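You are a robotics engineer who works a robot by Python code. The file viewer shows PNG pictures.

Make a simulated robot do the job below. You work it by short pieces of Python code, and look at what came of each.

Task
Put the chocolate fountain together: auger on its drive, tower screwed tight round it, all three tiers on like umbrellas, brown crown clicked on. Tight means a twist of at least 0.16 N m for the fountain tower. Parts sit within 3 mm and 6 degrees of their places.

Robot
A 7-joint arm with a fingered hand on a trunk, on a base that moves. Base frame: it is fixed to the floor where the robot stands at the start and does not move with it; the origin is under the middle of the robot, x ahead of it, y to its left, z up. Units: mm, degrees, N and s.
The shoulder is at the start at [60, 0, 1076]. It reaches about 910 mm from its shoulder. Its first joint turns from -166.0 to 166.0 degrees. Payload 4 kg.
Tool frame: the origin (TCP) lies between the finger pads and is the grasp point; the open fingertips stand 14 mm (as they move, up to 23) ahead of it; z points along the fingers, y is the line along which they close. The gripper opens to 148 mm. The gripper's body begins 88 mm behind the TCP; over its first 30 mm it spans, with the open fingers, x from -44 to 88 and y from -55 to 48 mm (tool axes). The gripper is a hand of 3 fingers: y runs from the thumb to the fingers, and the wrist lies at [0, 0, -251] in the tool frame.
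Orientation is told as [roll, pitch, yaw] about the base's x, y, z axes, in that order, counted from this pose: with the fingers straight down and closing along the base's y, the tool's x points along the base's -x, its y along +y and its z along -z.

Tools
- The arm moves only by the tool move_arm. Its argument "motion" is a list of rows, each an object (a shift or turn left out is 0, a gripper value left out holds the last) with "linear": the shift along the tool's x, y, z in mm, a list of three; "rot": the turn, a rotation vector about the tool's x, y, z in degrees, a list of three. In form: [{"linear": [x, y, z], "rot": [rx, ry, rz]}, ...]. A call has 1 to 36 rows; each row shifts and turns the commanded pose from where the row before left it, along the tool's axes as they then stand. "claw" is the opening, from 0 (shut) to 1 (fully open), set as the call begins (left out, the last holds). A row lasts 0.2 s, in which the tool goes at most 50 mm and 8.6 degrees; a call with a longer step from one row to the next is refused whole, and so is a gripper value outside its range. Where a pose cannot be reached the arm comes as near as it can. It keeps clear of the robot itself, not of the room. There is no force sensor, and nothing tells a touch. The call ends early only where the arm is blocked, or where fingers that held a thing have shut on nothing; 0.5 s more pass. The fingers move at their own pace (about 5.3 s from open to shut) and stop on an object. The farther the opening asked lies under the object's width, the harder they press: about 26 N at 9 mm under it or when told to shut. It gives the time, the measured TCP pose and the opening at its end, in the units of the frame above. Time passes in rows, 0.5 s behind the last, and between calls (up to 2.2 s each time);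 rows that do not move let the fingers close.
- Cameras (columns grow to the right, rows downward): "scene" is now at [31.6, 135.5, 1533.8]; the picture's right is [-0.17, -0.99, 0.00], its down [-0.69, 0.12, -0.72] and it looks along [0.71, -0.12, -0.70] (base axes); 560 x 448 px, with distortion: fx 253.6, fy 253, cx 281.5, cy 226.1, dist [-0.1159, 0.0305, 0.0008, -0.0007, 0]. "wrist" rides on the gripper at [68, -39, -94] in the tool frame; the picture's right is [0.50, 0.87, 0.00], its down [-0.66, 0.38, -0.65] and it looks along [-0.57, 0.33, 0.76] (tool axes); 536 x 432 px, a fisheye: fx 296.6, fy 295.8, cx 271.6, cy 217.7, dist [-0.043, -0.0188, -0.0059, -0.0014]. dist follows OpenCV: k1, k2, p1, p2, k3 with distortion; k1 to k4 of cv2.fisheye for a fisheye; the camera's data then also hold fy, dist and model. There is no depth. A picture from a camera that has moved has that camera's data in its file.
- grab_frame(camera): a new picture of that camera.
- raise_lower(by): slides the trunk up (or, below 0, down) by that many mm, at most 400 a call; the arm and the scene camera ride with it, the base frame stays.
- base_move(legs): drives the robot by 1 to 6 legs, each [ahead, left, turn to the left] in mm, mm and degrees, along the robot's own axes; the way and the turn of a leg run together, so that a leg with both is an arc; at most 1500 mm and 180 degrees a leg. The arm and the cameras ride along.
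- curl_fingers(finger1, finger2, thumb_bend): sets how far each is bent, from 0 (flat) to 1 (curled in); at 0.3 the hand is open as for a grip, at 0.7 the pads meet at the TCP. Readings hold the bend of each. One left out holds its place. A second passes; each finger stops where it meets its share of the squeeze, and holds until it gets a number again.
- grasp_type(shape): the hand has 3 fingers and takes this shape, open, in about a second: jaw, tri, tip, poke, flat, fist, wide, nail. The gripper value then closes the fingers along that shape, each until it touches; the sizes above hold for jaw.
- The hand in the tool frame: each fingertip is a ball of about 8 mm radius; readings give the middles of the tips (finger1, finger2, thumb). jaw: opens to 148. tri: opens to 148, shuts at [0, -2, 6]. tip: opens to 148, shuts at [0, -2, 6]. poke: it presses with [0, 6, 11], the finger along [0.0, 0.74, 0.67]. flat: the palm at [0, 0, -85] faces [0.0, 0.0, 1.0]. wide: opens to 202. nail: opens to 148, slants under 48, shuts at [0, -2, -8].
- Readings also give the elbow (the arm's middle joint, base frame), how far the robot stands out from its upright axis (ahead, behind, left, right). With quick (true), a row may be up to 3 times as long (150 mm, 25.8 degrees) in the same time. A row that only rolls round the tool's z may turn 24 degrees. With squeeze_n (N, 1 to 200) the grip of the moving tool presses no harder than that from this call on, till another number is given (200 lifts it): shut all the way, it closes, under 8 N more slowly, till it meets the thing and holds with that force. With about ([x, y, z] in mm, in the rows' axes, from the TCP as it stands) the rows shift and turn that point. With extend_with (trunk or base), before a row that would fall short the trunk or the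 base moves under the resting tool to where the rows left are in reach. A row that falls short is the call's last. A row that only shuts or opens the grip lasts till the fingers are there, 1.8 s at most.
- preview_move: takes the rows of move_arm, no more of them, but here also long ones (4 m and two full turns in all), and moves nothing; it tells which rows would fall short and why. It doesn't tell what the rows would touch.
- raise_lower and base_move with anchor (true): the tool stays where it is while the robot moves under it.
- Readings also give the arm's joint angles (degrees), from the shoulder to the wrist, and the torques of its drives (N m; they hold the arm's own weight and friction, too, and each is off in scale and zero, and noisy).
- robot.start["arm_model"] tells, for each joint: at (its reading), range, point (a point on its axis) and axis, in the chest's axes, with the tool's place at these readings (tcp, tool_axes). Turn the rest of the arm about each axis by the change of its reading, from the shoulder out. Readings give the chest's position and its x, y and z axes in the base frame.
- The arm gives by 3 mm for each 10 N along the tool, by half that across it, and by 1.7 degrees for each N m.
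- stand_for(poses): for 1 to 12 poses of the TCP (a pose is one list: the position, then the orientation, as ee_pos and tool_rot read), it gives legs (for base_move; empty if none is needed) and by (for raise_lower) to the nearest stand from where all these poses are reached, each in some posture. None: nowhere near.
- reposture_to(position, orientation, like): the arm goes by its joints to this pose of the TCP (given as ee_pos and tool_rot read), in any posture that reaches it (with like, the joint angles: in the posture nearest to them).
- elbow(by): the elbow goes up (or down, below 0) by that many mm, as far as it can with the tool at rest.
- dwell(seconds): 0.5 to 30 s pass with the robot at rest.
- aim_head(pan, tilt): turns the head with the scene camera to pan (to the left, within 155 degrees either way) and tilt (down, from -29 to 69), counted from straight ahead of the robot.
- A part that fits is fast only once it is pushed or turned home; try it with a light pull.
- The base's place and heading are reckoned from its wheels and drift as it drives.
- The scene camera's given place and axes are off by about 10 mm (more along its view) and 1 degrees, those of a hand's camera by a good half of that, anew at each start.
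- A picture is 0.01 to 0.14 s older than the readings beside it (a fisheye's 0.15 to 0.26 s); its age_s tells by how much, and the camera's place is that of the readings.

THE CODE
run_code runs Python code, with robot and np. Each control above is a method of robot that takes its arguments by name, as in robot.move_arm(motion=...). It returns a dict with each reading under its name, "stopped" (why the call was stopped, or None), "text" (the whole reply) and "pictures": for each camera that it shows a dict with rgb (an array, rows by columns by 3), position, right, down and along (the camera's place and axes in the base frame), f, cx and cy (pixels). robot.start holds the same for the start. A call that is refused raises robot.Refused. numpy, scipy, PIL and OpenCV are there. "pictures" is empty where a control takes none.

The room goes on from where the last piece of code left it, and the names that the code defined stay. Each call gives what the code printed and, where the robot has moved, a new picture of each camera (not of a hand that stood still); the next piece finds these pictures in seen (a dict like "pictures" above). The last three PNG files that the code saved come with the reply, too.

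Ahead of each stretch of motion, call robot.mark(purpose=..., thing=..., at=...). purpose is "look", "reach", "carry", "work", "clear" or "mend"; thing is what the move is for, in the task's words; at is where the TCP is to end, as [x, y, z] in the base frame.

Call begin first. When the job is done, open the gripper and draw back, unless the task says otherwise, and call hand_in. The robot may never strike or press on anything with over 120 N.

Request:
begin()

```text
The code runs in /workdir/runs/start0.
time: 0.0
ee_pos: [363.8, -156.7, 1113.5]
tool_rot: [0.0, 0.0, 0.0]
gripper_width: 148.1
shape: jaw
bend: [0.3, 0.3, 0.3]
fingertips: [[71.1, 41.0, 6.2], [-71.9, 41.0, 5.8], [-0.1, -81.9, 5.8]]
joint angles: [-31.9, -5.1, -55.6, 108.2, -4.3, 74.8, -112.4]
joint torques: [0.33, -2.77, 0.02, -6.74, 0.01, 0.02, -0.01]
elbow: [67.8, -33.2, 1413.1]
trunk travel left (down, up): [-511.0, 79.0]
robot x, y, heading: [1.2, -2.9, -0.0]
stands out: [447.0, 285.0, 325.0, 261.0]
chest position: [-0.4, -0.1, 1076.0]
chest axes: [[1.0, 0.0, 0.0], [0.0, 1.0, 0.0], [0.0, 0.0, 1.0]]
head pan, tilt: [-9.6, 44.1]
at 0 s; pictures: scene, wrist
```

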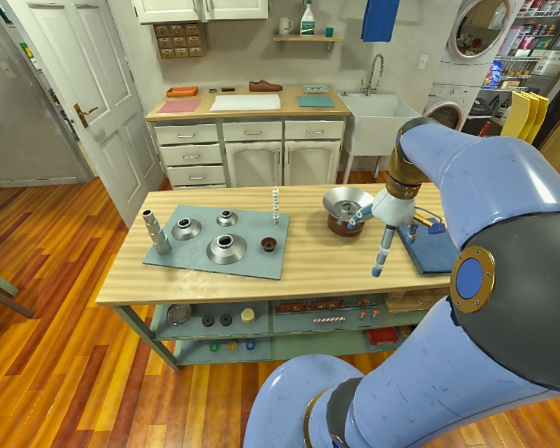

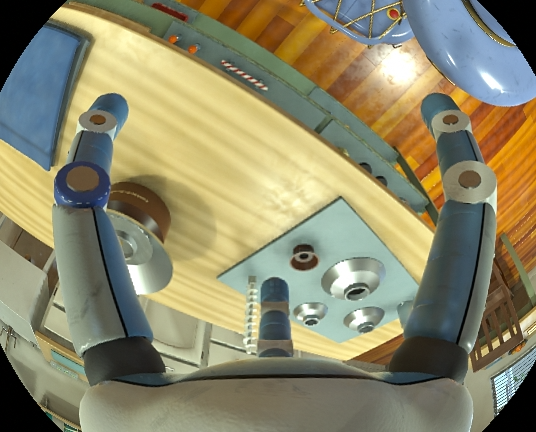

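```python
import numpy as np, cv2
from PIL import Image
S=robot.start
print(S.keys())
for k,v in S.items():
    if k not in('pictures','text'): print(k,v)
for c,p in S['pictures'].items():
    print(c,{k:(v if k!='rgb' else v.shape) for k,v in p.items()})
def crop(p,x0,y0,x1,y1,s,name):
    im=Image.fromarray(np.asarray(p['rgb']).astype(np.uint8)).crop((x0,y0,x1,y1))
    im=im.resize((int((x1-x0)*s),int((y1-y0)*s)),Image.BICUBIC); im.save(name)
sc=S['pictures']['scene']; wr=S['pictures']['wrist']
crop(sc,130,175,300,290,7,'a.png')
crop(sc,300,170,470,290,7,'b.png')
crop(wr,200,220,430,380,5,'c.png')
```

```text
dict_keys(['stopped', 'text', 'time', 'ee_pos', 'tool_rot', 'gripper_width', 'shape', 'bend', 'fingertips', 'joint angles', 'joint torques', 'elbow', 'trunk travel left (down, up)', 'robot x, y, heading', 'stands out', 'chest position', 'chest axes', 'head pan, tilt', 'pictures', 'arm_model'])
stopped None
time 0.0
ee_pos [363.8, -156.7, 1113.5]
tool_rot [0.0, 0.0, 0.0]
gripper_width 148.1
shape jaw
bend [0.3, 0.3, 0.3]
fingertips [[71.1, 41.0, 6.2], [-71.9, 41.0, 5.8], [-0.1, -81.9, 5.8]]
joint angles [-31.9, -5.1, -55.6, 108.2, -4.3, 74.8, -112.4]
joint torques [0.33, -2.77, 0.02, -6.74, 0.01, 0.02, -0.01]
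elbow [67.8, -33.2, 1413.1]
trunk travel left (down, up) [-511.0, 79.0]
robot x, y, heading [1.2, -2.9, -0.0]
stands out [447.0, 285.0, 325.0, 261.0]
chest position [-0.4, -0.1, 1076.0]
chest axes [[1.0, 0.0, 0.0], [0.0, 1.0, 0.0], [0.0, 0.0, 1.0]]
head pan, tilt [-9.6, 44.1]
arm_model {'at': [-31.86, -5.09, -55.55, 108.16, -4.34, 74.79, -112.44], 'range': [[-164.0, 164.0], [-84.0, 118.0], [-147.0, 147.0], [2.0, 147.0], [-164.0, 164.0], [-115.0, 115.0], [-172.0, 172.0]], 'point': [[60.0, 0.0, -161.7], [60.0, 0.0, 0.2], [52.4, -4.8, 100.8], [68.0, -30.5, 337.3], [168.1, -74.8, 345.2], [364.2, -155.8, 287.4], [364.2, -155.8, 217.4]], 'axis': [[0.0, 0.0, -1.0], [-0.5279, 0.8493, 0.0], [-0.0753, -0.0468, 0.9961], [0.3991, 0.914, 0.0732], [0.8918, -0.3684, -0.2628], [0.3818, 0.9242, 0.0002], [-0.0003, 0.0003, -1.0]], 'slides': [False, False, False, False, False, False, False], 'tcp': [364.1, -155.8, 36.8], 'tool_axes': [[-1.0, 0.0, 0.0003], [0.0, 1.0, 0.0003], [-0.0003, 0.0003, -1.0]]}
scene {'position': array([  31.6,  135.5, 1533.8]), 'right': array([-0.1665, -0.986 ,  0.    ]), 'down': array([-0.6857,  0.1158, -0.7186]), 'along': array([ 0.7086, -0.1197, -0.6954]), 'f': 253.6, 'cx': 281.5, 'cy': 226.1, 'fy': 253.0, 'dist': array([-0.1159,  0.0305,  0.0008, -0.0007,  0.    ]), 'model': 'radial', 'age_s': 0.029, 'rgb': (448, 560, 3)}
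wrist {'position': array([ 298.2, -194.7, 1206.4]), 'right': array([-0.5002,  0.8659,  0.0009]), 'down': array([0.6559, 0.3781, 0.6533]), 'along': array([ 0.5653,  0.3273, -0.7571]), 'f': 296.6, 'cx': 271.6, 'cy': 217.7, 'fy': 295.8, 'dist': array([-0.043 , -0.0188, -0.0059, -0.0014]), 'model': 'fisheye', 'age_s': 0.217, 'rgb': (432, 536, 3)}
at 0 s; pictures: a.png, b.png, c.png
```

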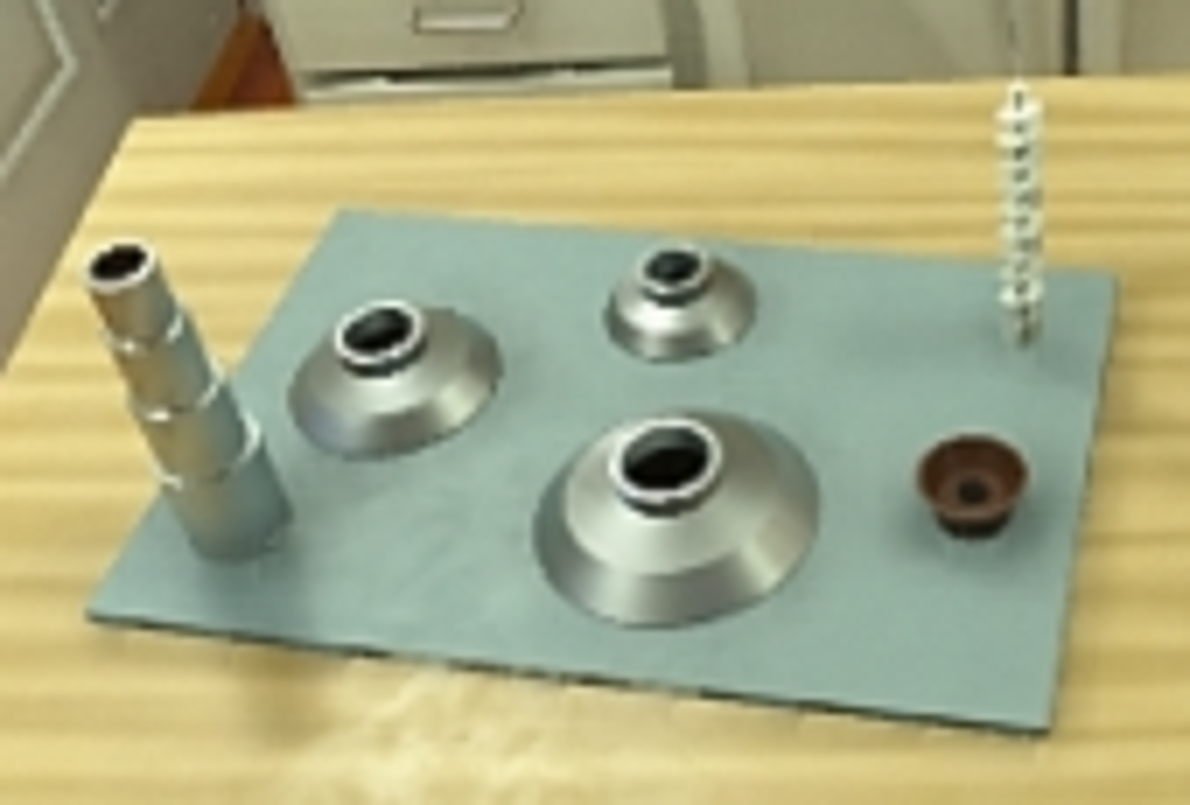

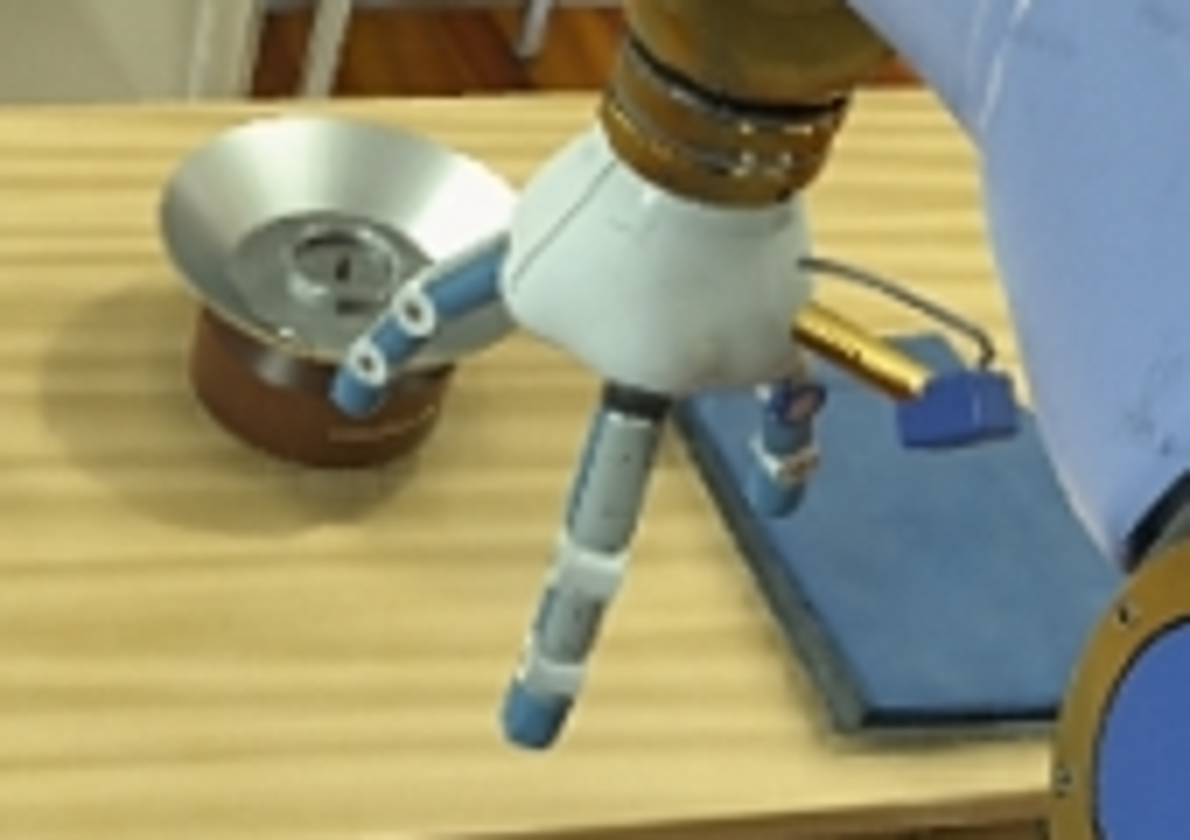

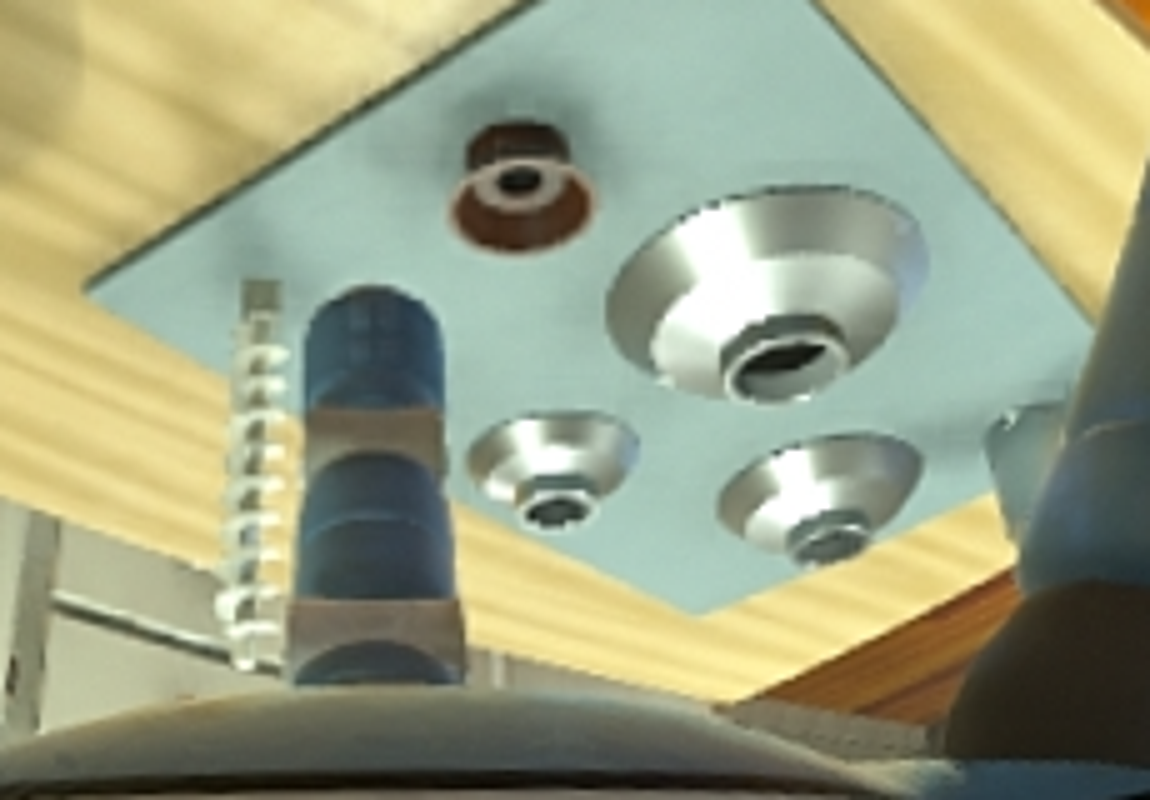

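```python
from scipy.spatial.transform import Rotation as Rot
from scipy.optimize import least_squares
def Kof(p): return np.array([[p['f'],0,p['cx']],[0,p['fy'],p['cy']],[0,0,1.]])
def Rc(p): return np.array([p['right'],p['down'],p['along']],float).T
def ray(p,uv):
    pt=np.array(uv,float).reshape(-1,1,2)
    if p['model']=='fisheye':
        d=np.array(p['dist'],float)
        x=(pt[:,0,0]-p['cx'])/p['f']; y=(pt[:,0,1]-p['cy'])/p['fy']
        td=np.hypot(x,y); t=td.copy()
        for _ in range(30):
            f=t*(1+d[0]*t**2+d[1]*t**4+d[2]*t**6+d[3]*t**8)-td
            t-=f/(1+3*d[0]*t**2+5*d[1]*t**4+7*d[2]*t**6+9*d[3]*t**8)
        s=np.sin(t)/np.maximum(td,1e-9)
        v=np.c_[x*s,y*s,np.cos(t)]
    else:
        n=cv2.undistortPointsIter(pt,Kof(p),np.array(p['dist'],float),None,None,(3,100,1e-10)).reshape(-1,2)
        v=np.c_[n,np.ones(len(n))]
    v=v@Rc(p).T; v/=np.linalg.norm(v,axis=1)[:,None]
    return v[0] if np.ndim(uv)==1 else v
def proj(p,X):
    X=np.array(X,float); one=X.ndim==1
    c=(X.reshape(-1,3)-p['position'])@Rc(p); d=np.array(p['dist'],float)
    if p['model']=='fisheye':
        r=np.hypot(c[:,0],c[:,1]); t=np.arctan2(r,c[:,2]); td=t*(1+d[0]*t**2+d[1]*t**4+d[2]*t**6+d[3]*t**8)
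        s=td/np.maximum(r,1e-9); x=c[:,0]*s; y=c[:,1]*s
    else:
        a=c[:,0]/c[:,2]; b=c[:,1]/c[:,2]; r2=a*a+b*b; k=1+d[0]*r2+d[1]*r2**2+d[4]*r2**3
        x=a*k+2*d[2]*a*b+d[3]*(r2+2*a*a); y=b*k+d[2]*(r2+2*b*b)+2*d[3]*a*b
    uv=np.c_[p['f']*x+p['cx'],p['fy']*y+p['cy']]
    return uv[0] if one else uv
def tri(obs):
    A=np.zeros((3,3)); b=np.zeros(3); L=[]
    for p,uv in obs:
        d=ray(p,uv); M=np.eye(3)-np.outer(d,d); A+=M; b+=M@p['position']; L.append((M,p['position']))
    X=np.linalg.solve(A,b)
    return X.round(1),[round(float(np.linalg.norm(M@(X-o))),1) for M,o in L]
def onz(p,uv,z):
    d=ray(p,uv); 
    if d.ndim==1: return p['position']+d*(z-p['position'][2])/d[2]
    return p['position']+d*((z-p['position'][2])/d[:,2])[:,None]
A=lambda x,y:(130+x/7-.5,175+y/7-.5)
B=lambda x,y:(300+x/7-.5,170+y/7-.5)
C=lambda x,y:(200+x/5-.5,220+y/5-.5)
for n,a,c in [('mat far right',A(1118,275),C(85,292)),('mat far left',A(338,208),C(700,615)),('mat near right',A(1050,730),(340.5,197)),
  ('big top',A(667,460),C(787,367)),('mid top',A(380,332),C(830,545)),('small top',A(673,268),C(556,510)),('crown top',A(973,475),C(522,207)),
  ('auger top',A(1018,88),C(243,668)),('auger bot',A(1022,340),C(260,285))]:
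    print(n,tri([(sc,a),(wr,c)]))
crop(wr,60,150,240,320,6,'c.png')
```

```text
mat far right (array([840.2, -34.6, 796.9]), [9.3, 9.3])
mat far left (array([982.6, 459. , 802.4]), [12.1, 12.1])
mat near right (array([504.9,  59.2, 810.8]), [9.3, 9.3])
big top (array([671.7, 235.2, 853.1]), [10.5, 10.5])
mid top (array([807.1, 400.4, 845.2]), [10.6, 10.6])
small top (array([845.1, 234.1, 837.2]), [9.8, 9.8])
crown top (array([651.5,  78.1, 836.4]), [9.7, 9.7])
auger top (array([789.3,  33.4, 986.6]), [5.9, 5.9])
auger bot (array([790.9,  32.8, 797.8]), [9.1, 9.1])
at 0 s; pictures: c.png
```

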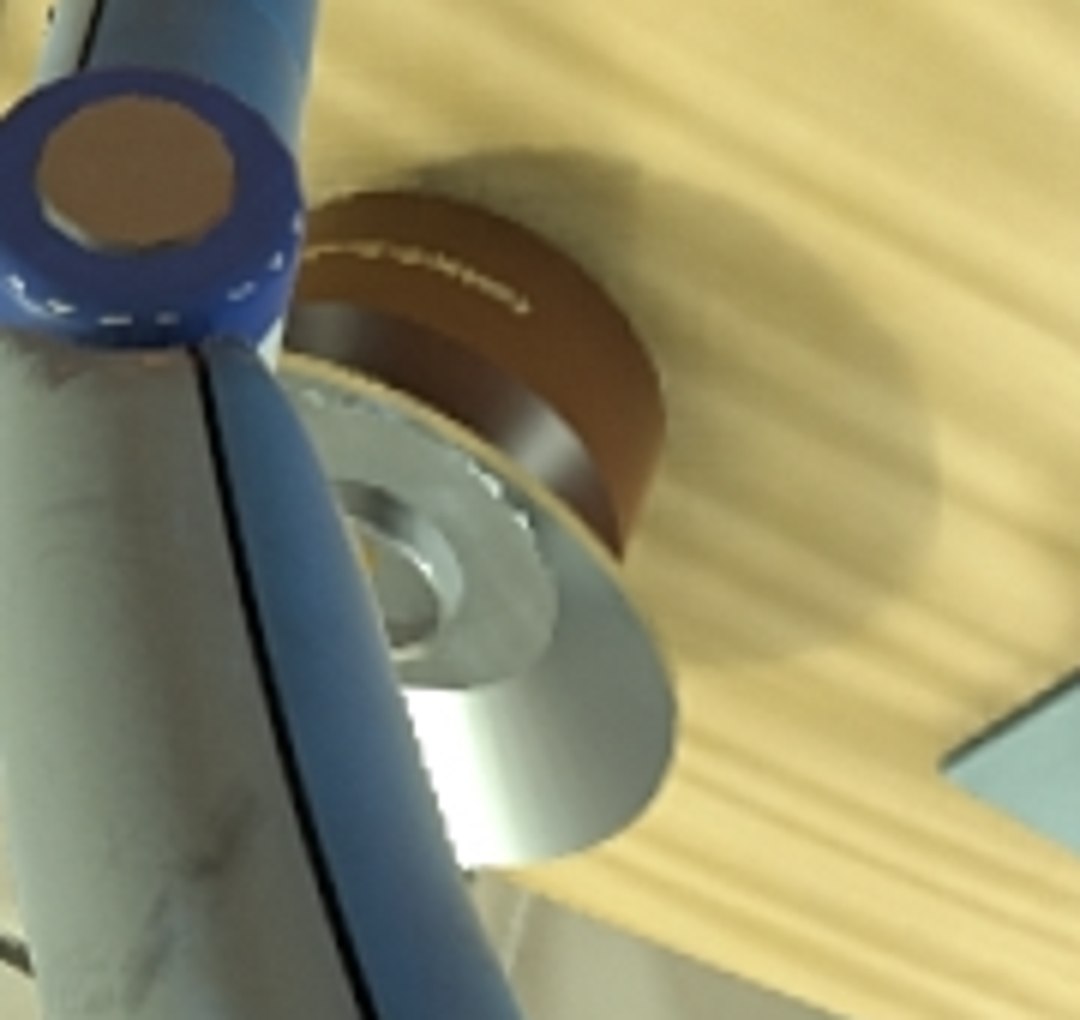

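```python
import time
def grab(cam,n=1):
    ps=[robot.grab_frame(camera=cam) for _ in range(n)]
    p=dict(ps[-1]['pictures'][cam]); p['rgb']=np.mean([np.asarray(q['pictures'][cam]['rgb'],float) for q in ps],0)
    p['read']={k:v for k,v in ps[-1].items() if k not in('pictures',)}
    return p
t0=time.time()
sc0=grab('scene',6); wr0=grab('wrist',6); print(time.time()-t0); print(sc0['read'])
for n,uv in [('table FL',(96,302)),('front mid',(280,296.5)),('front right',(445,284)),('back L',(149,192)),('back R',(430,182.5)),('tower foot',A(240,520)),('base foot front',B(335,465)),('base foot left',B(192,370))]:
    print(n,onz(sc,uv,800).round())
crop(sc0,130,195,210,275,13,'a.png')
crop(sc0,310,175,390,245,13,'b.png')
crop(sc0,0,0,560,448,2.2,'c.png')
```

```text
4.935673236846924
{'stopped': None, 'text': 'taken', 'taken': ''}
table FL [522. 682. 800.]
front mid [455.  69. 800.]
front right [ 395. -509.  800.]
back L [1134.  624.  800.]
back R [ 979. -830.  800.]
tower foot [730. 483. 800.]
base foot front [ 679. -243.  800.]
base foot left [ 770. -185.  800.]
at 0 s; pictures: a.png, b.png, c.png
```

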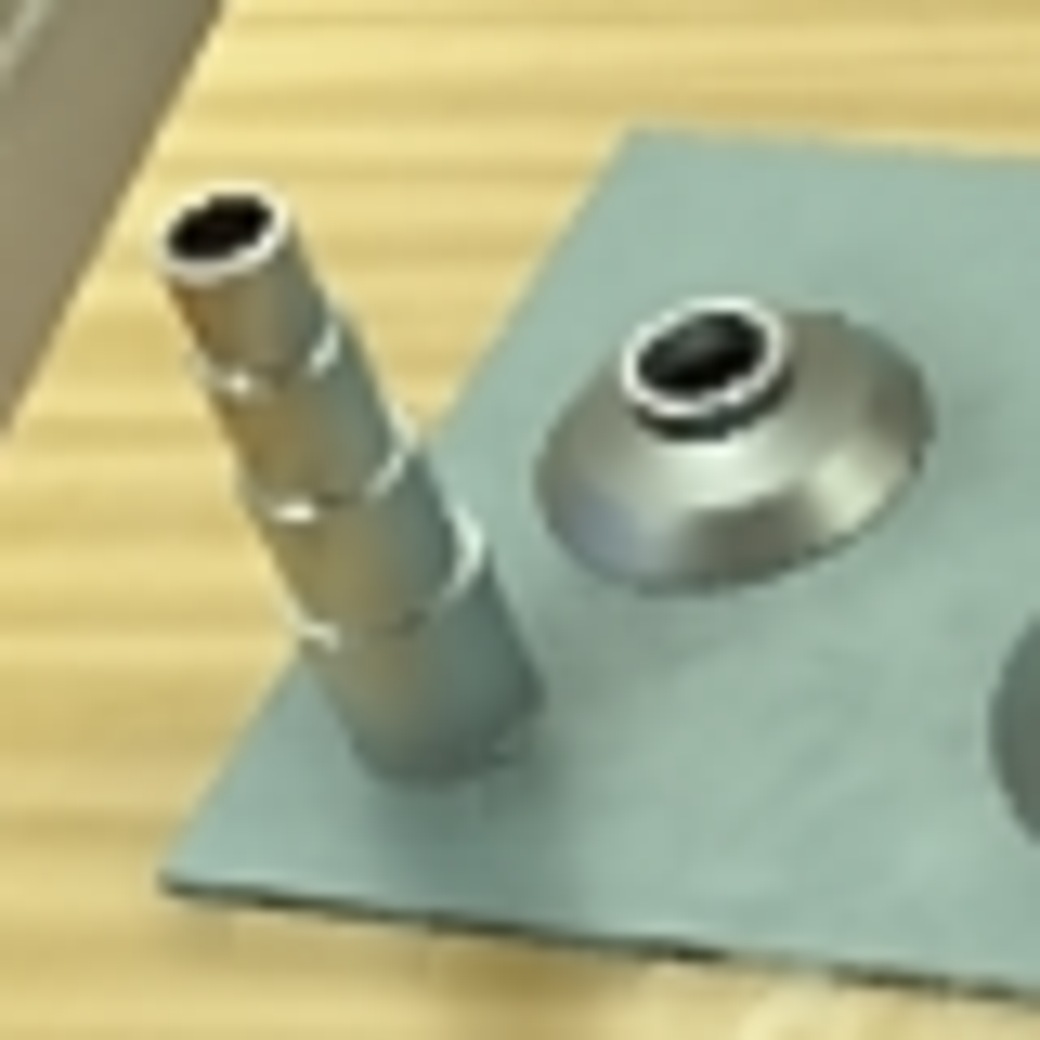

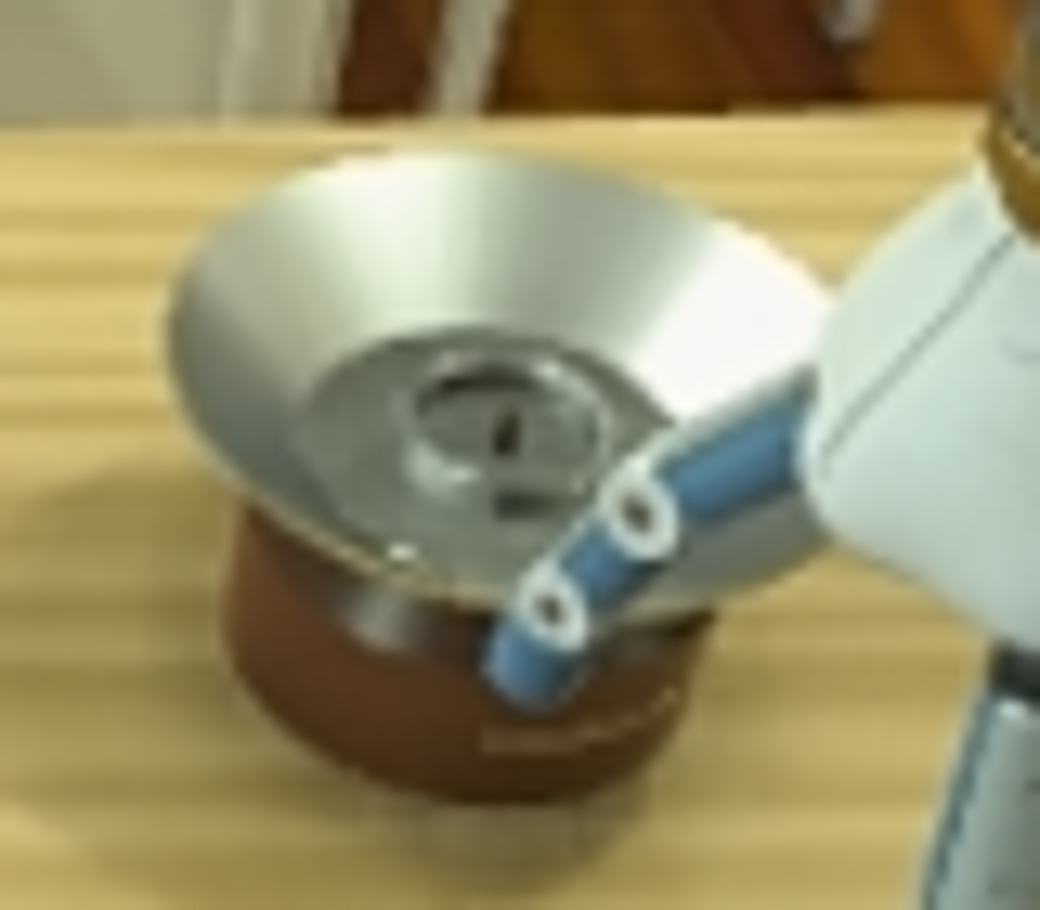

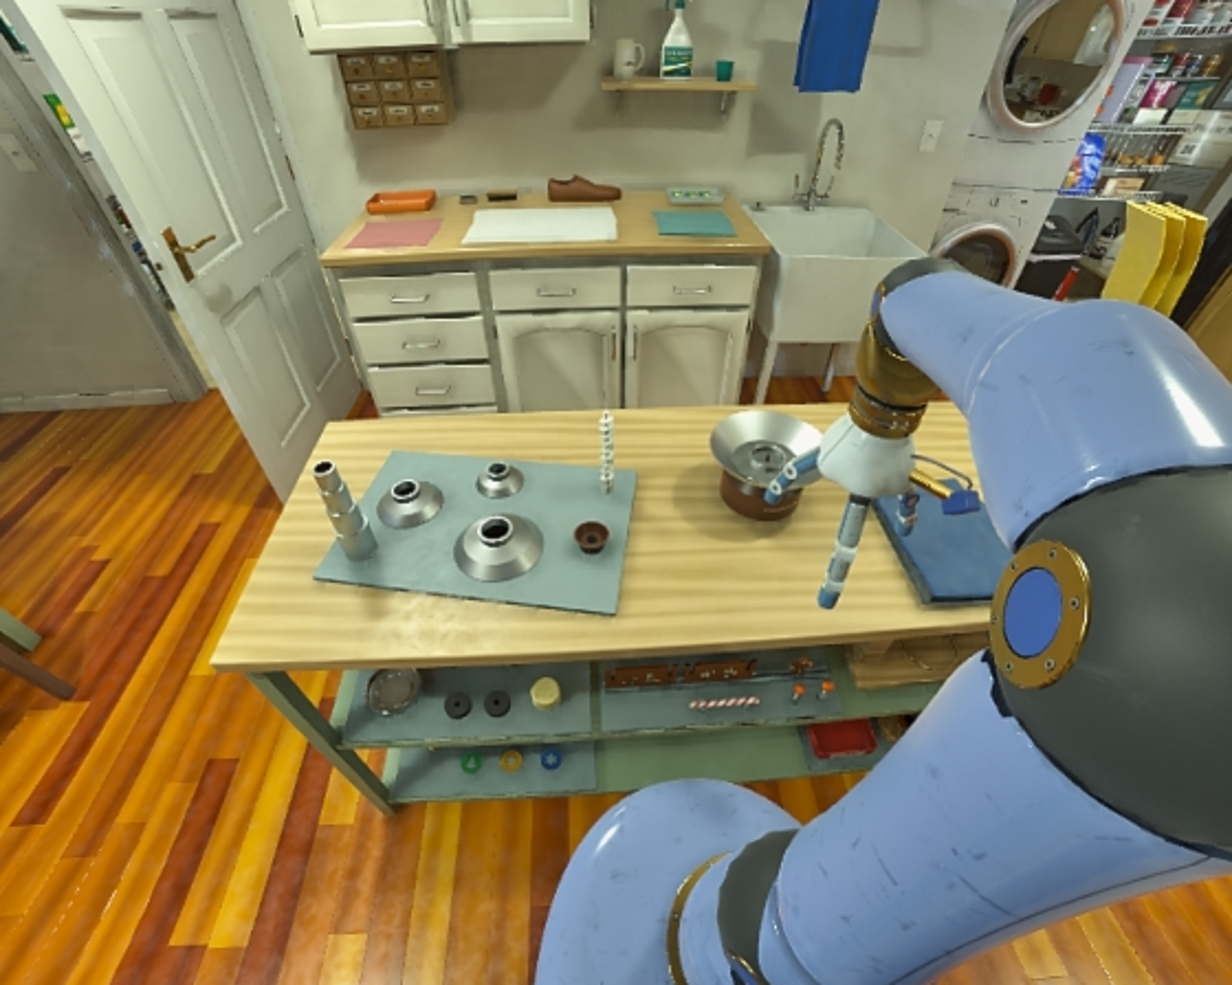

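```python
R0=np.diag([-1.,1,-1])
def Rtool(rpy): return Rot.from_euler('xyz',rpy,degrees=True).as_matrix()@R0
def rpy_of(R): return Rot.from_matrix(R@R0).as_euler('xyz',degrees=True)
def show(p,box,s,name,curves=(),pts=(),grid=0,gain=1.0):
    x0,y0,x1,y1=box
    img=np.clip(np.asarray(p['rgb'],np.float32)*gain,0,255)
    M=np.array([[s,0,-x0*s],[0,s,-y0*s]],float)   # pixel centre (u,v) -> ((u-x0)*s,(v-y0)*s)
    im=np.clip(cv2.warpAffine(img,M,(int((x1-x0)*s),int((y1-y0)*s)),flags=cv2.INTER_CUBIC),0,255).astype(np.uint8).copy()
    cols=[(255,0,0),(0,200,0),(255,0,255),(0,120,255),(255,255,0),(0,255,255)]
    for i,c in enumerate(curves):
        uv=(proj(p,c)-[x0,y0])*s
        for q in uv:
            if np.all(np.abs(q)<5000): cv2.circle(im,(int(round(q[0])),int(round(q[1]))),1,cols[i%6],-1)
    for i,c in enumerate(pts):
        q=((proj(p,c) if len(c)==3 else np.array(c))-[x0,y0])*s
        cv2.drawMarker(im,(int(round(q[0])),int(round(q[1]))),cols[i%6],cv2.MARKER_CROSS,12,1)
    if grid:
        for u in range(int(np.ceil(x0/grid)*grid),int(x1),grid):
            cv2.line(im,(int((u-x0)*s),0),(int((u-x0)*s),10),(255,255,255),1); cv2.putText(im,str(u),(int((u-x0)*s)+2,22),0,0.4,(255,0,0),1)
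        for v in range(int(np.ceil(y0/grid)*grid),int(y1),grid):
            cv2.line(im,(0,int((v-y0)*s)),(10,int((v-y0)*s)),(255,255,255),1); cv2.putText(im,str(v),(12,int((v-y0)*s)+4),0,0.4,(255,0,0),1)
    Image.fromarray(im).save(name)
def circ(c,r,n=60,ax=(0,0,1)):
    ax=np.array(ax,float); ax/=np.linalg.norm(ax); a=np.cross([0,1,0],ax); 
    if np.linalg.norm(a)<.2: a=np.cross([1,0,0],ax)
    a/=np.linalg.norm(a); b=np.cross(ax,a); t=np.linspace(0,2*np.pi,n,endpoint=False)
    return np.array(c,float)+r*(np.outer(np.cos(t),a)+np.outer(np.sin(t),b))
def ball(p,c,r,n=40): return circ(c,r,n,np.array(c)-p['position'])
tipsW=np.array(S['ee_pos'])+np.array(S['fingertips'])@Rtool(S['tool_rot']).T
show(sc0,(335,170,455,290),8,'a.png',[ball(sc0,t,8) for t in tipsW]+[circ(np.array(S['ee_pos'])+[0,0,136],32)],[wr0['position']])
show(wr0,(40,60,520,400),2.6,'b.png',[ball(wr0,t,8) for t in tipsW],[S['ee_pos']])
T=lambda x,y:(130+x/13-.5,195+y/13-.5)
ft=onz(sc0,T(448,715),803); print(ft)
def height_on_axis(p,uv,xy):
    d=ray(p,uv); o=p['position']; t=np.dot(np.array(xy[:2])-o[:2],d[:2])/np.dot(d[:2],d[:2]); X=o+t*d
    return X.round(1)
for q in [(385,575),(325,460),(272,340),(222,232)]: print(height_on_axis(sc0,T(*q),ft))
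for z in (200,300,400,900): print(z,onz(sc0,(325,354),z).round(),onz(sc0,(260,390),z).round(),onz(sc0,(360,372),z).round(),onz(sc0,(244,440),z).round())
```

```text
[723.52732017 479.79440371 803.        ]
[724.1 478.6 863.3]
[723.6 479.6 910.3]
[724.1 478.7 955. ]
[724.2 478.5 993.1]
200 [ 432. -156.  200.] [322. 188. 200.] [ 314. -302.  200.] [139. 277. 200.]
300 [ 402. -134.  300.] [300. 184. 300.] [ 293. -269.  300.] [131. 266. 300.]
400 [ 372. -113.  400.] [279. 180. 400.] [ 272. -236.  400.] [123. 256. 400.]
900 [222.  -3. 900.] [170. 160. 900.] [166. -72. 900.] [ 83. 203. 900.]
at 0 s; pictures: a.png, b.png
```

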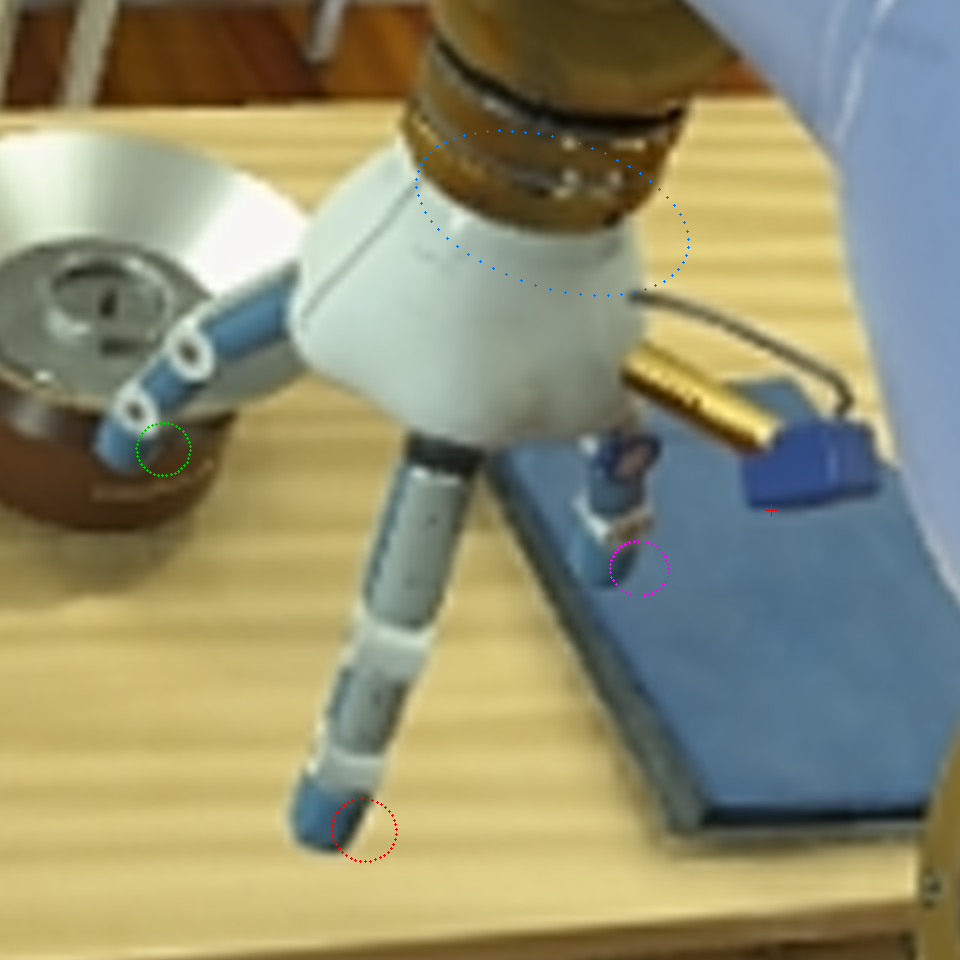

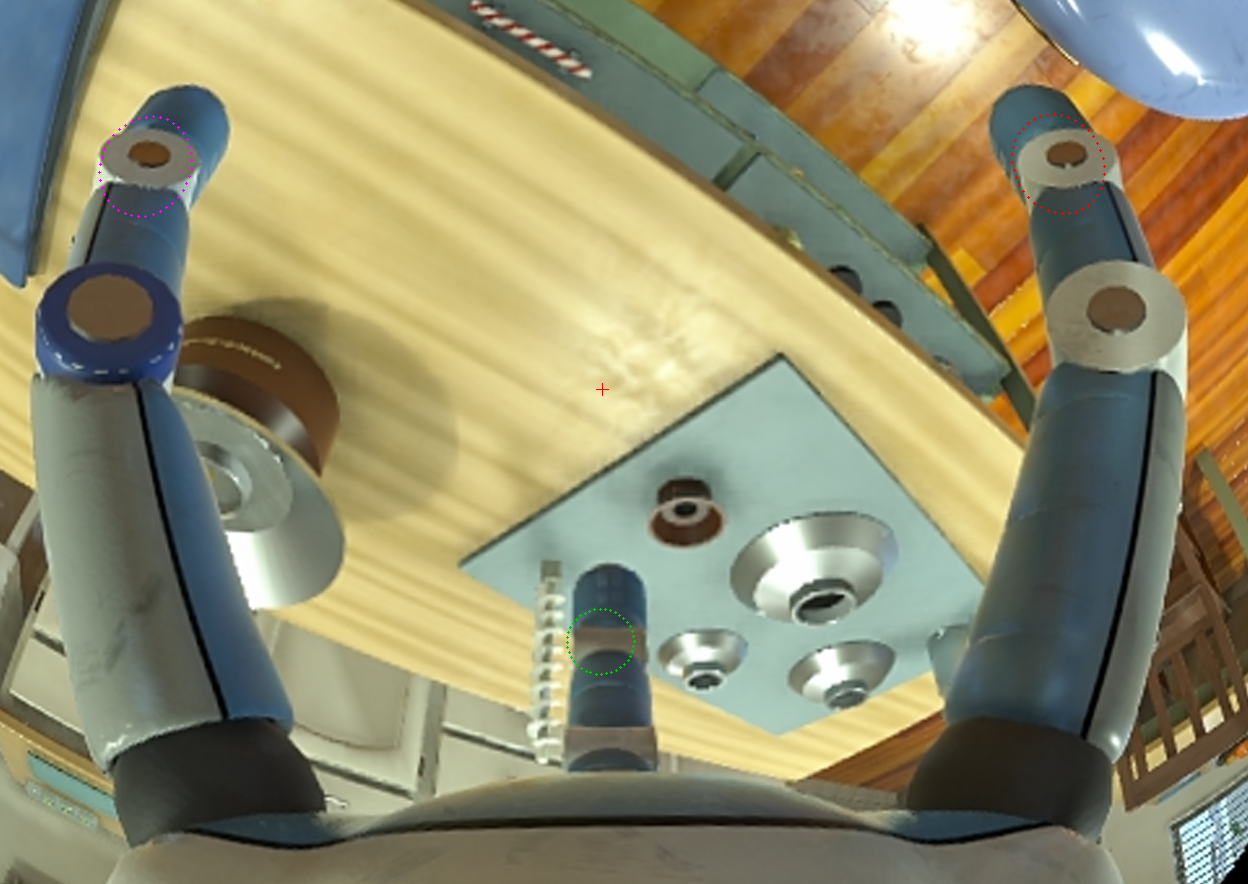

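```python
print(wr0['position'],wr0['right'],wr0['along'],sc0['position'],sc0['along'])
show(wr0,(0,0,536,432),2.4,'a.png',grid=50)
show(wr0,(130,0,440,230),4,'b.png',grid=20)
show(sc0,(85,270,450,400),3.6,'c.png',grid=20)
print([m for m in dir(robot) if not m.startswith('_')])
```

```text
[ 298.2 -194.7 1206.4] [-0.5002  0.8659  0.0009] [ 0.5653  0.3273 -0.7571] [  31.6  135.5 1533.8] [ 0.7086 -0.1197 -0.6954]
['Refused', 'start']
at 0 s; pictures: a.png, b.png, c.png
```

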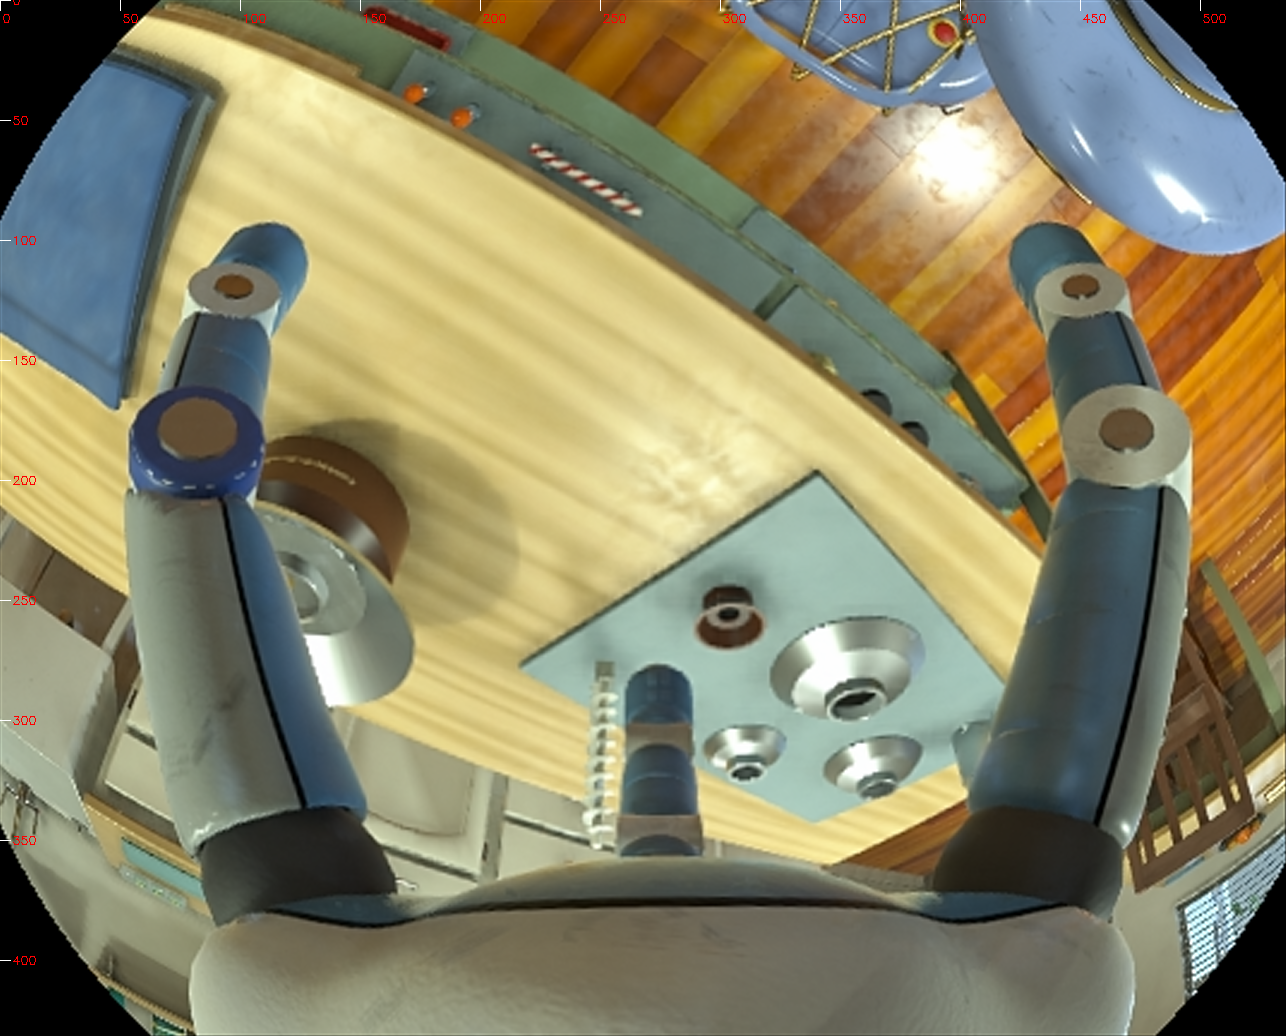

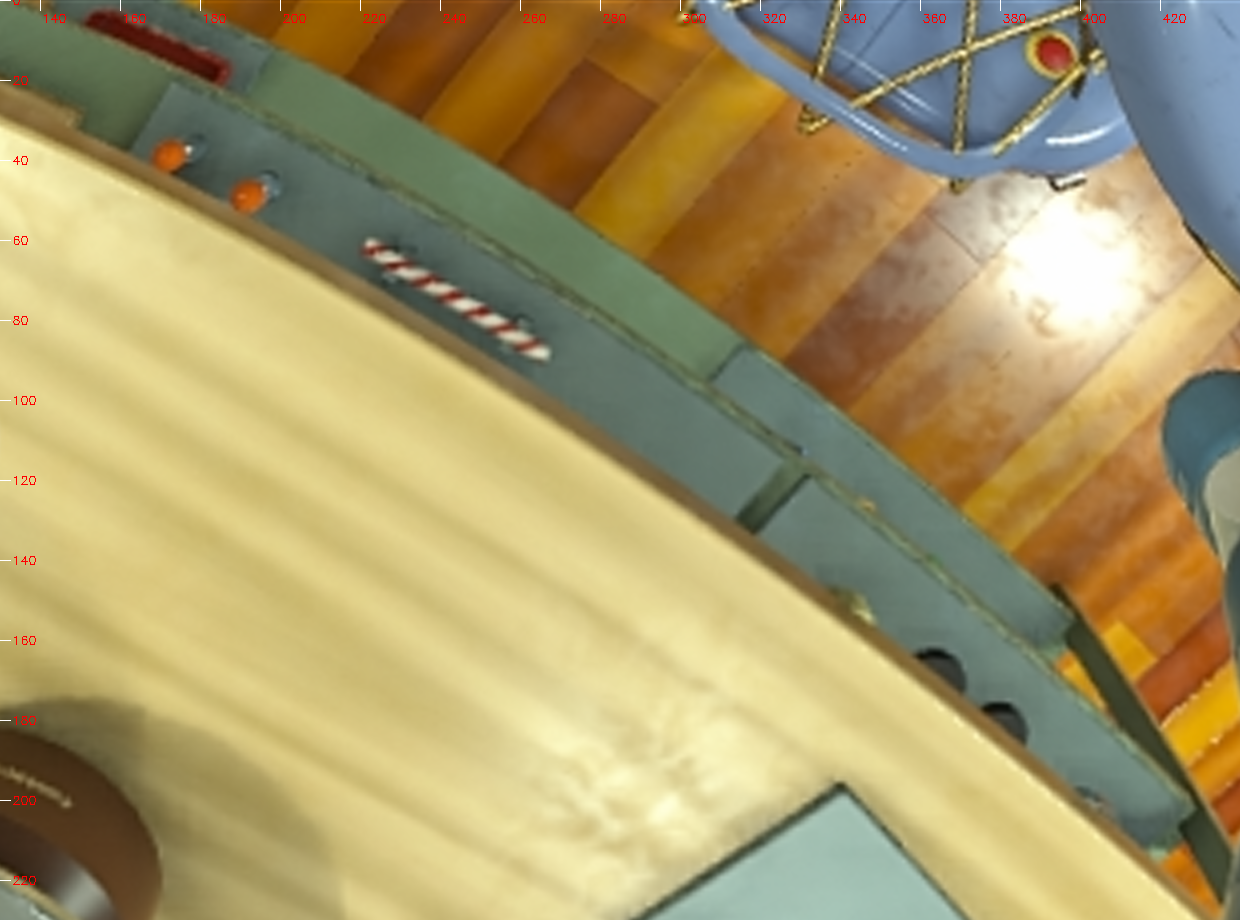

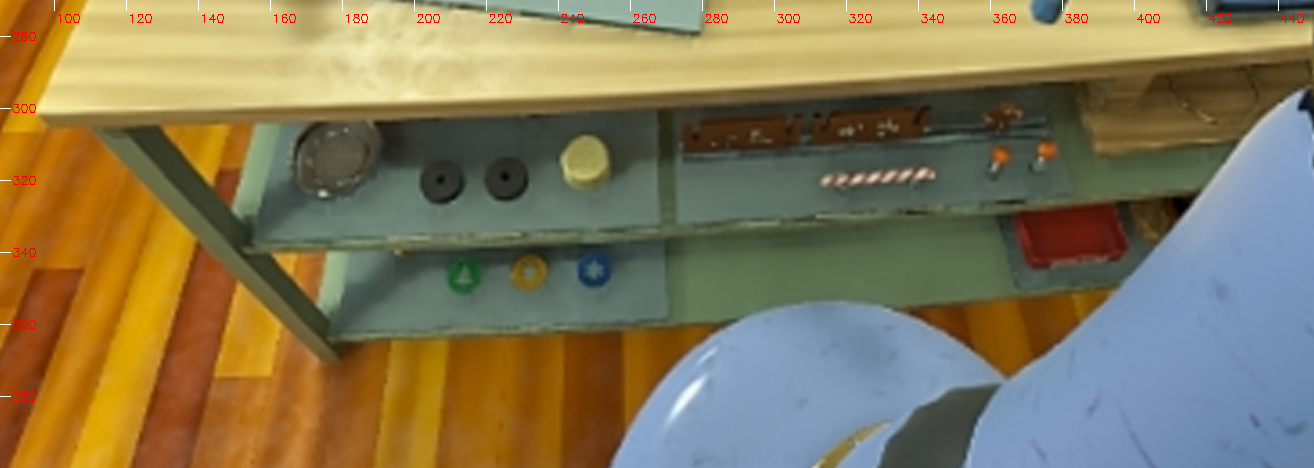

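```python
def corr(p,x):
    q=dict(p); R=Rc(p); U,_,Vt=np.linalg.svd(R); R=U@Vt
    q['position']=p['position']+R@x[:3]
    R2=R@Rot.from_rotvec(np.radians(x[3:6])).as_matrix()
    q['right'],q['down'],q['along']=R2.T; return q
pairs=[('matFR',A(1118,275),C(85,292)),('matFL',A(338,208),C(700,615)),('matNR',A(1050,730),(340.3,196.5)),
  ('big',A(667,460),C(787,367)),('mid',A(380,332),C(830,545)),('small',A(673,268),C(556,510)),('crown',A(973,475),C(522,207)),
  ('augT',A(1018,84),C(243,668)),('augB',A(1022,340),C(260,288)),('c1',(313.3,320.6),(267.2,88.7)),('c2',(344.7,318.3),(221,61)),
  ('o1',(362.8,313.3),(192,49.2)),('o2',(375.6,311.9),(172.5,39.2)),('leg',(178,370),(394.2,146.7))]
tips_s=np.array([(335+325/8,170+821/8),(335+124/8,170+445/8),(335+601/8,170+556/8)])
tips_w=np.array([(40+1034/2.6,60+128/2.6),(40+609/2.6,60+596/2.6),(40+185/2.6,60+129/2.6)])
def res(x):
    a=corr(sc0,x[:6]); b=corr(wr0,x[6:12]); P=x[12:].reshape(-1,3); r=[]
    r+=list((proj(a,P)-np.array([q[1] for q in pairs])).ravel()/.5); r+=list((proj(b,P)-np.array([q[2] for q in pairs])).ravel()/.6)
    r+=list((proj(a,tipsW)-tips_s).ravel()/1.); r+=list((proj(b,tipsW)-tips_w).ravel()/3.)
    r+=[P[0,2]-P[1,2],P[0,2]-P[2,2],P[13,2]/3,P[7,0]-P[8,0],P[7,1]-P[8,1]]
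    r+=list(x[:12]/np.array([7,7,12,.8,.8,.8,5,5,8,.5,.5,.5]))
    return np.array(r)
x0=np.r_[np.zeros(12),np.array([tri([(sc,a),(wr,c)])[0] for n,a,c in pairs]).ravel()]
s=least_squares(res,x0); print(s.cost,s.x[:12].round(2)); print(s.fun.round(1))
for q,P in zip(pairs,s.x[12:].reshape(-1,3)): print(q[0],P.round(1))
xs,xw=s.x[:6],s.x[6:12]
a=corr(sc0,xs); b=corr(wr0,xw); zt=s.x[14]
for uv in [(96,302),(280,296.5),(445,283)]: print('front',onz(a,uv,zt-3).round())
for uv in [(130,33),(280,117),(420,222)]: print('frontW',onz(b,uv,zt-3).round())
for z in (100,150): print('low shelf',onz(a,(270,359),z).round(),onz(b,(316,86),z).round())
print('shelf',tri([(a,(270,358.5)),(b,(316,86.5))]),tri([(a,(268.5,333)),(b,(332,119))]))
for z in (200,300): print('base',[onz(b,uv,z).round() for uv in [(310,14),(332,33),(370,47),(395,47),(410,39)]])
print('tower',onz(a,T(448,715),zt).round())
```

```text
4.458418856822931 [ 4.83  1.31 -0.69 -0.18  0.52 -0.14 -1.68  8.1  -8.23 -0.37 -0.1   0.22]
[ 0.1  0.4 -0.   0.4 -0.1  0.2  0.   0.5 -0.   0.   0.  -0.1  0.   0.3
  0.2 -0.6 -0.  -0.4  0.1  0.2 -0.3 -0.3 -0.1 -0.1  0.   0.  -0.1 -0.2
 -0.   0.3 -0.1  0.3 -0.1  0.  -0.1  0.3 -0.   0.   0.  -0.  -0.1  0.2
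  0.1 -0.3  0.2 -0.2 -0.   0.2 -0.  -0.3 -0.  -0.1  0.   0.   0.1 -0.3
 -0.2 -0.3  0.5 -0.7 -0.1  0.5  0.2 -0.   0.   0.  -0.1  0.1  0.  -0.1
 -0.  -0.   0.1  0.7  0.2 -0.1 -0.2  0.6 -0.2 -0.3  1.6 -1.  -0.7 -0.2
  0.4]
matFR [808.8 -43.4 828. ]
matFL [953.9 432.3 828. ]
matNR [496.9  50.8 828.1]
big [657.  219.9 873.5]
mid [787.3 378.4 867.2]
small [821.4 216.3 861.2]
crown [636.   67.2 858.3]
augT [ 765.7   22.1 1007.3]
augB [765.7  22.  827. ]
c1 [488.3 -99.  477.4]
c2 [ 474.2 -238.4  477.5]
o1 [ 469.1 -315.9  505.1]
o2 [ 461.9 -372.9  510.1]
leg [525.9 625.   -0. ]
front [499. 646. 825.]
front [434.  60. 825.]
front [ 379. -503.  825.]
frontW [ 401. -361.  825.]
frontW [ 428. -108.  825.]
frontW [462. 237. 825.]
low shelf [478. 104. 100.] [477. 105. 100.]
low shelf [463. 105. 150.] [469.  92. 150.]
shelf (array([477.4, 103.4, 110.4]), [0.1, 0.1]) (array([478. , 101.5, 453.1]), [1.0, 1.0])
base [array([242., -82., 200.]), array([261.,  16., 200.]), array([223., 153., 200.]), array([160., 228., 200.]), array([ 92., 255., 200.])]
base [array([247., -94., 300.]), array([265.,  -5., 300.]), array([230., 119., 300.]), array([174., 186., 300.]), array([112., 211., 300.])]
tower [691. 452. 828.]
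at 0 s; pictures: none, as the robot has not moved
```

```python
for z in (780,840,900):
    print(z,'W',[onz(b,uv,z).round()[:2] for uv in [(405,15),(415,42),(432,63),(460,88),(490,102),(515,106)]])
    print(z,'S',[onz(a,uv,z).round()[:2] for uv in [(360,372),(340,359),(318,353.5),(290,359),(268,377),(250,410)]])
F=lambda x,y:(310+x/13-.5,175+y/13-.5)
Cw=lambda x,y:(60+x/6-.5,150+y/6-.5)
def circ_res(p,uv,c,r):
    X=onz(p,np.array(uv,float),c[2]); return np.hypot(X[:,0]-c[0],X[:,1]-c[1])-r
obs={'rim':[(a,[F(168,330),F(220,225),F(330,165),F(470,152),F(650,185),F(780,255),F(215,465),F(330,555),F(470,603),F(720,600),F(810,545)]),(b,[Cw(290,352),Cw(400,392),Cw(520,462),Cw(620,560),Cw(676,700),Cw(650,800),Cw(560,856),Cw(480,866)])],
 'floor':[(a,[F(293,430),F(350,355),F(470,326),F(600,360),F(670,415),F(330,520)]),(b,[Cw(420,688),Cw(500,680),Cw(555,610),Cw(535,535)])],
 'sock':[(a,[F(400,405),F(490,350),F(580,375),F(612,430),F(480,480)]),(b,[Cw(400,660),Cw(452,612),Cw(420,545),Cw(360,515)])],
 'foot':[(a,[F(235,660),F(330,755),F(500,803),F(630,770)]),(b,[Cw(320,205),Cw(400,190),Cw(520,225),Cw(620,310),Cw(660,390)])]}
def rf(x):
    r=[]
    for i,k in enumerate(obs):
        for p,uv in obs[k]: r+=list(circ_res(p,uv,(x[0],x[1],x[2+2*i]),x[3+2*i]))
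    return r
s2=least_squares(rf,[725,-268,950,100,900,55,915,30,825,70]); print(s2.x.round(1),np.std(s2.fun))
Fxy=s2.x[:2]
print(robot.stand_for(poses=[[766,22,990,0,0,30],[Fxy[0],Fxy[1],1225,0,0,50],[Fxy[0],Fxy[1],1020,0,0,50]])['text'])
```

```text
780 W [array([181., -32.]), array([208.,   8.]), array([215.,  55.]), array([209., 130.]), array([174., 209.]), array([120., 277.])]
780 S [array([ 185., -123.]), array([230., -79.]), array([256., -21.]), array([256.,  61.]), array([219., 129.]), array([148., 185.])]
840 W [array([197., -55.]), array([221., -20.]), array([227.,  20.]), array([221.,  86.]), array([191., 154.]), array([144., 212.])]
840 S [array([ 172., -102.]), array([214., -62.]), array([238.,  -9.]), array([238.,  67.]), array([204., 129.]), array([138., 180.])]
900 W [array([213., -77.]), array([233., -48.]), array([239., -14.]), array([234.,  41.]), array([208.,  98.]), array([169., 148.])]
900 S [array([160., -82.]), array([198., -45.]), array([220.,   3.]), array([220.,  72.]), array([189., 129.]), array([129., 176.])]
[ 720.1 -257.6  932.7  107.4  897.6   62.1  911.7   33.   825.1   75.5] 1.7260771134644997
legs: None
by: None
at 0 s; pictures: scene, wrist
```

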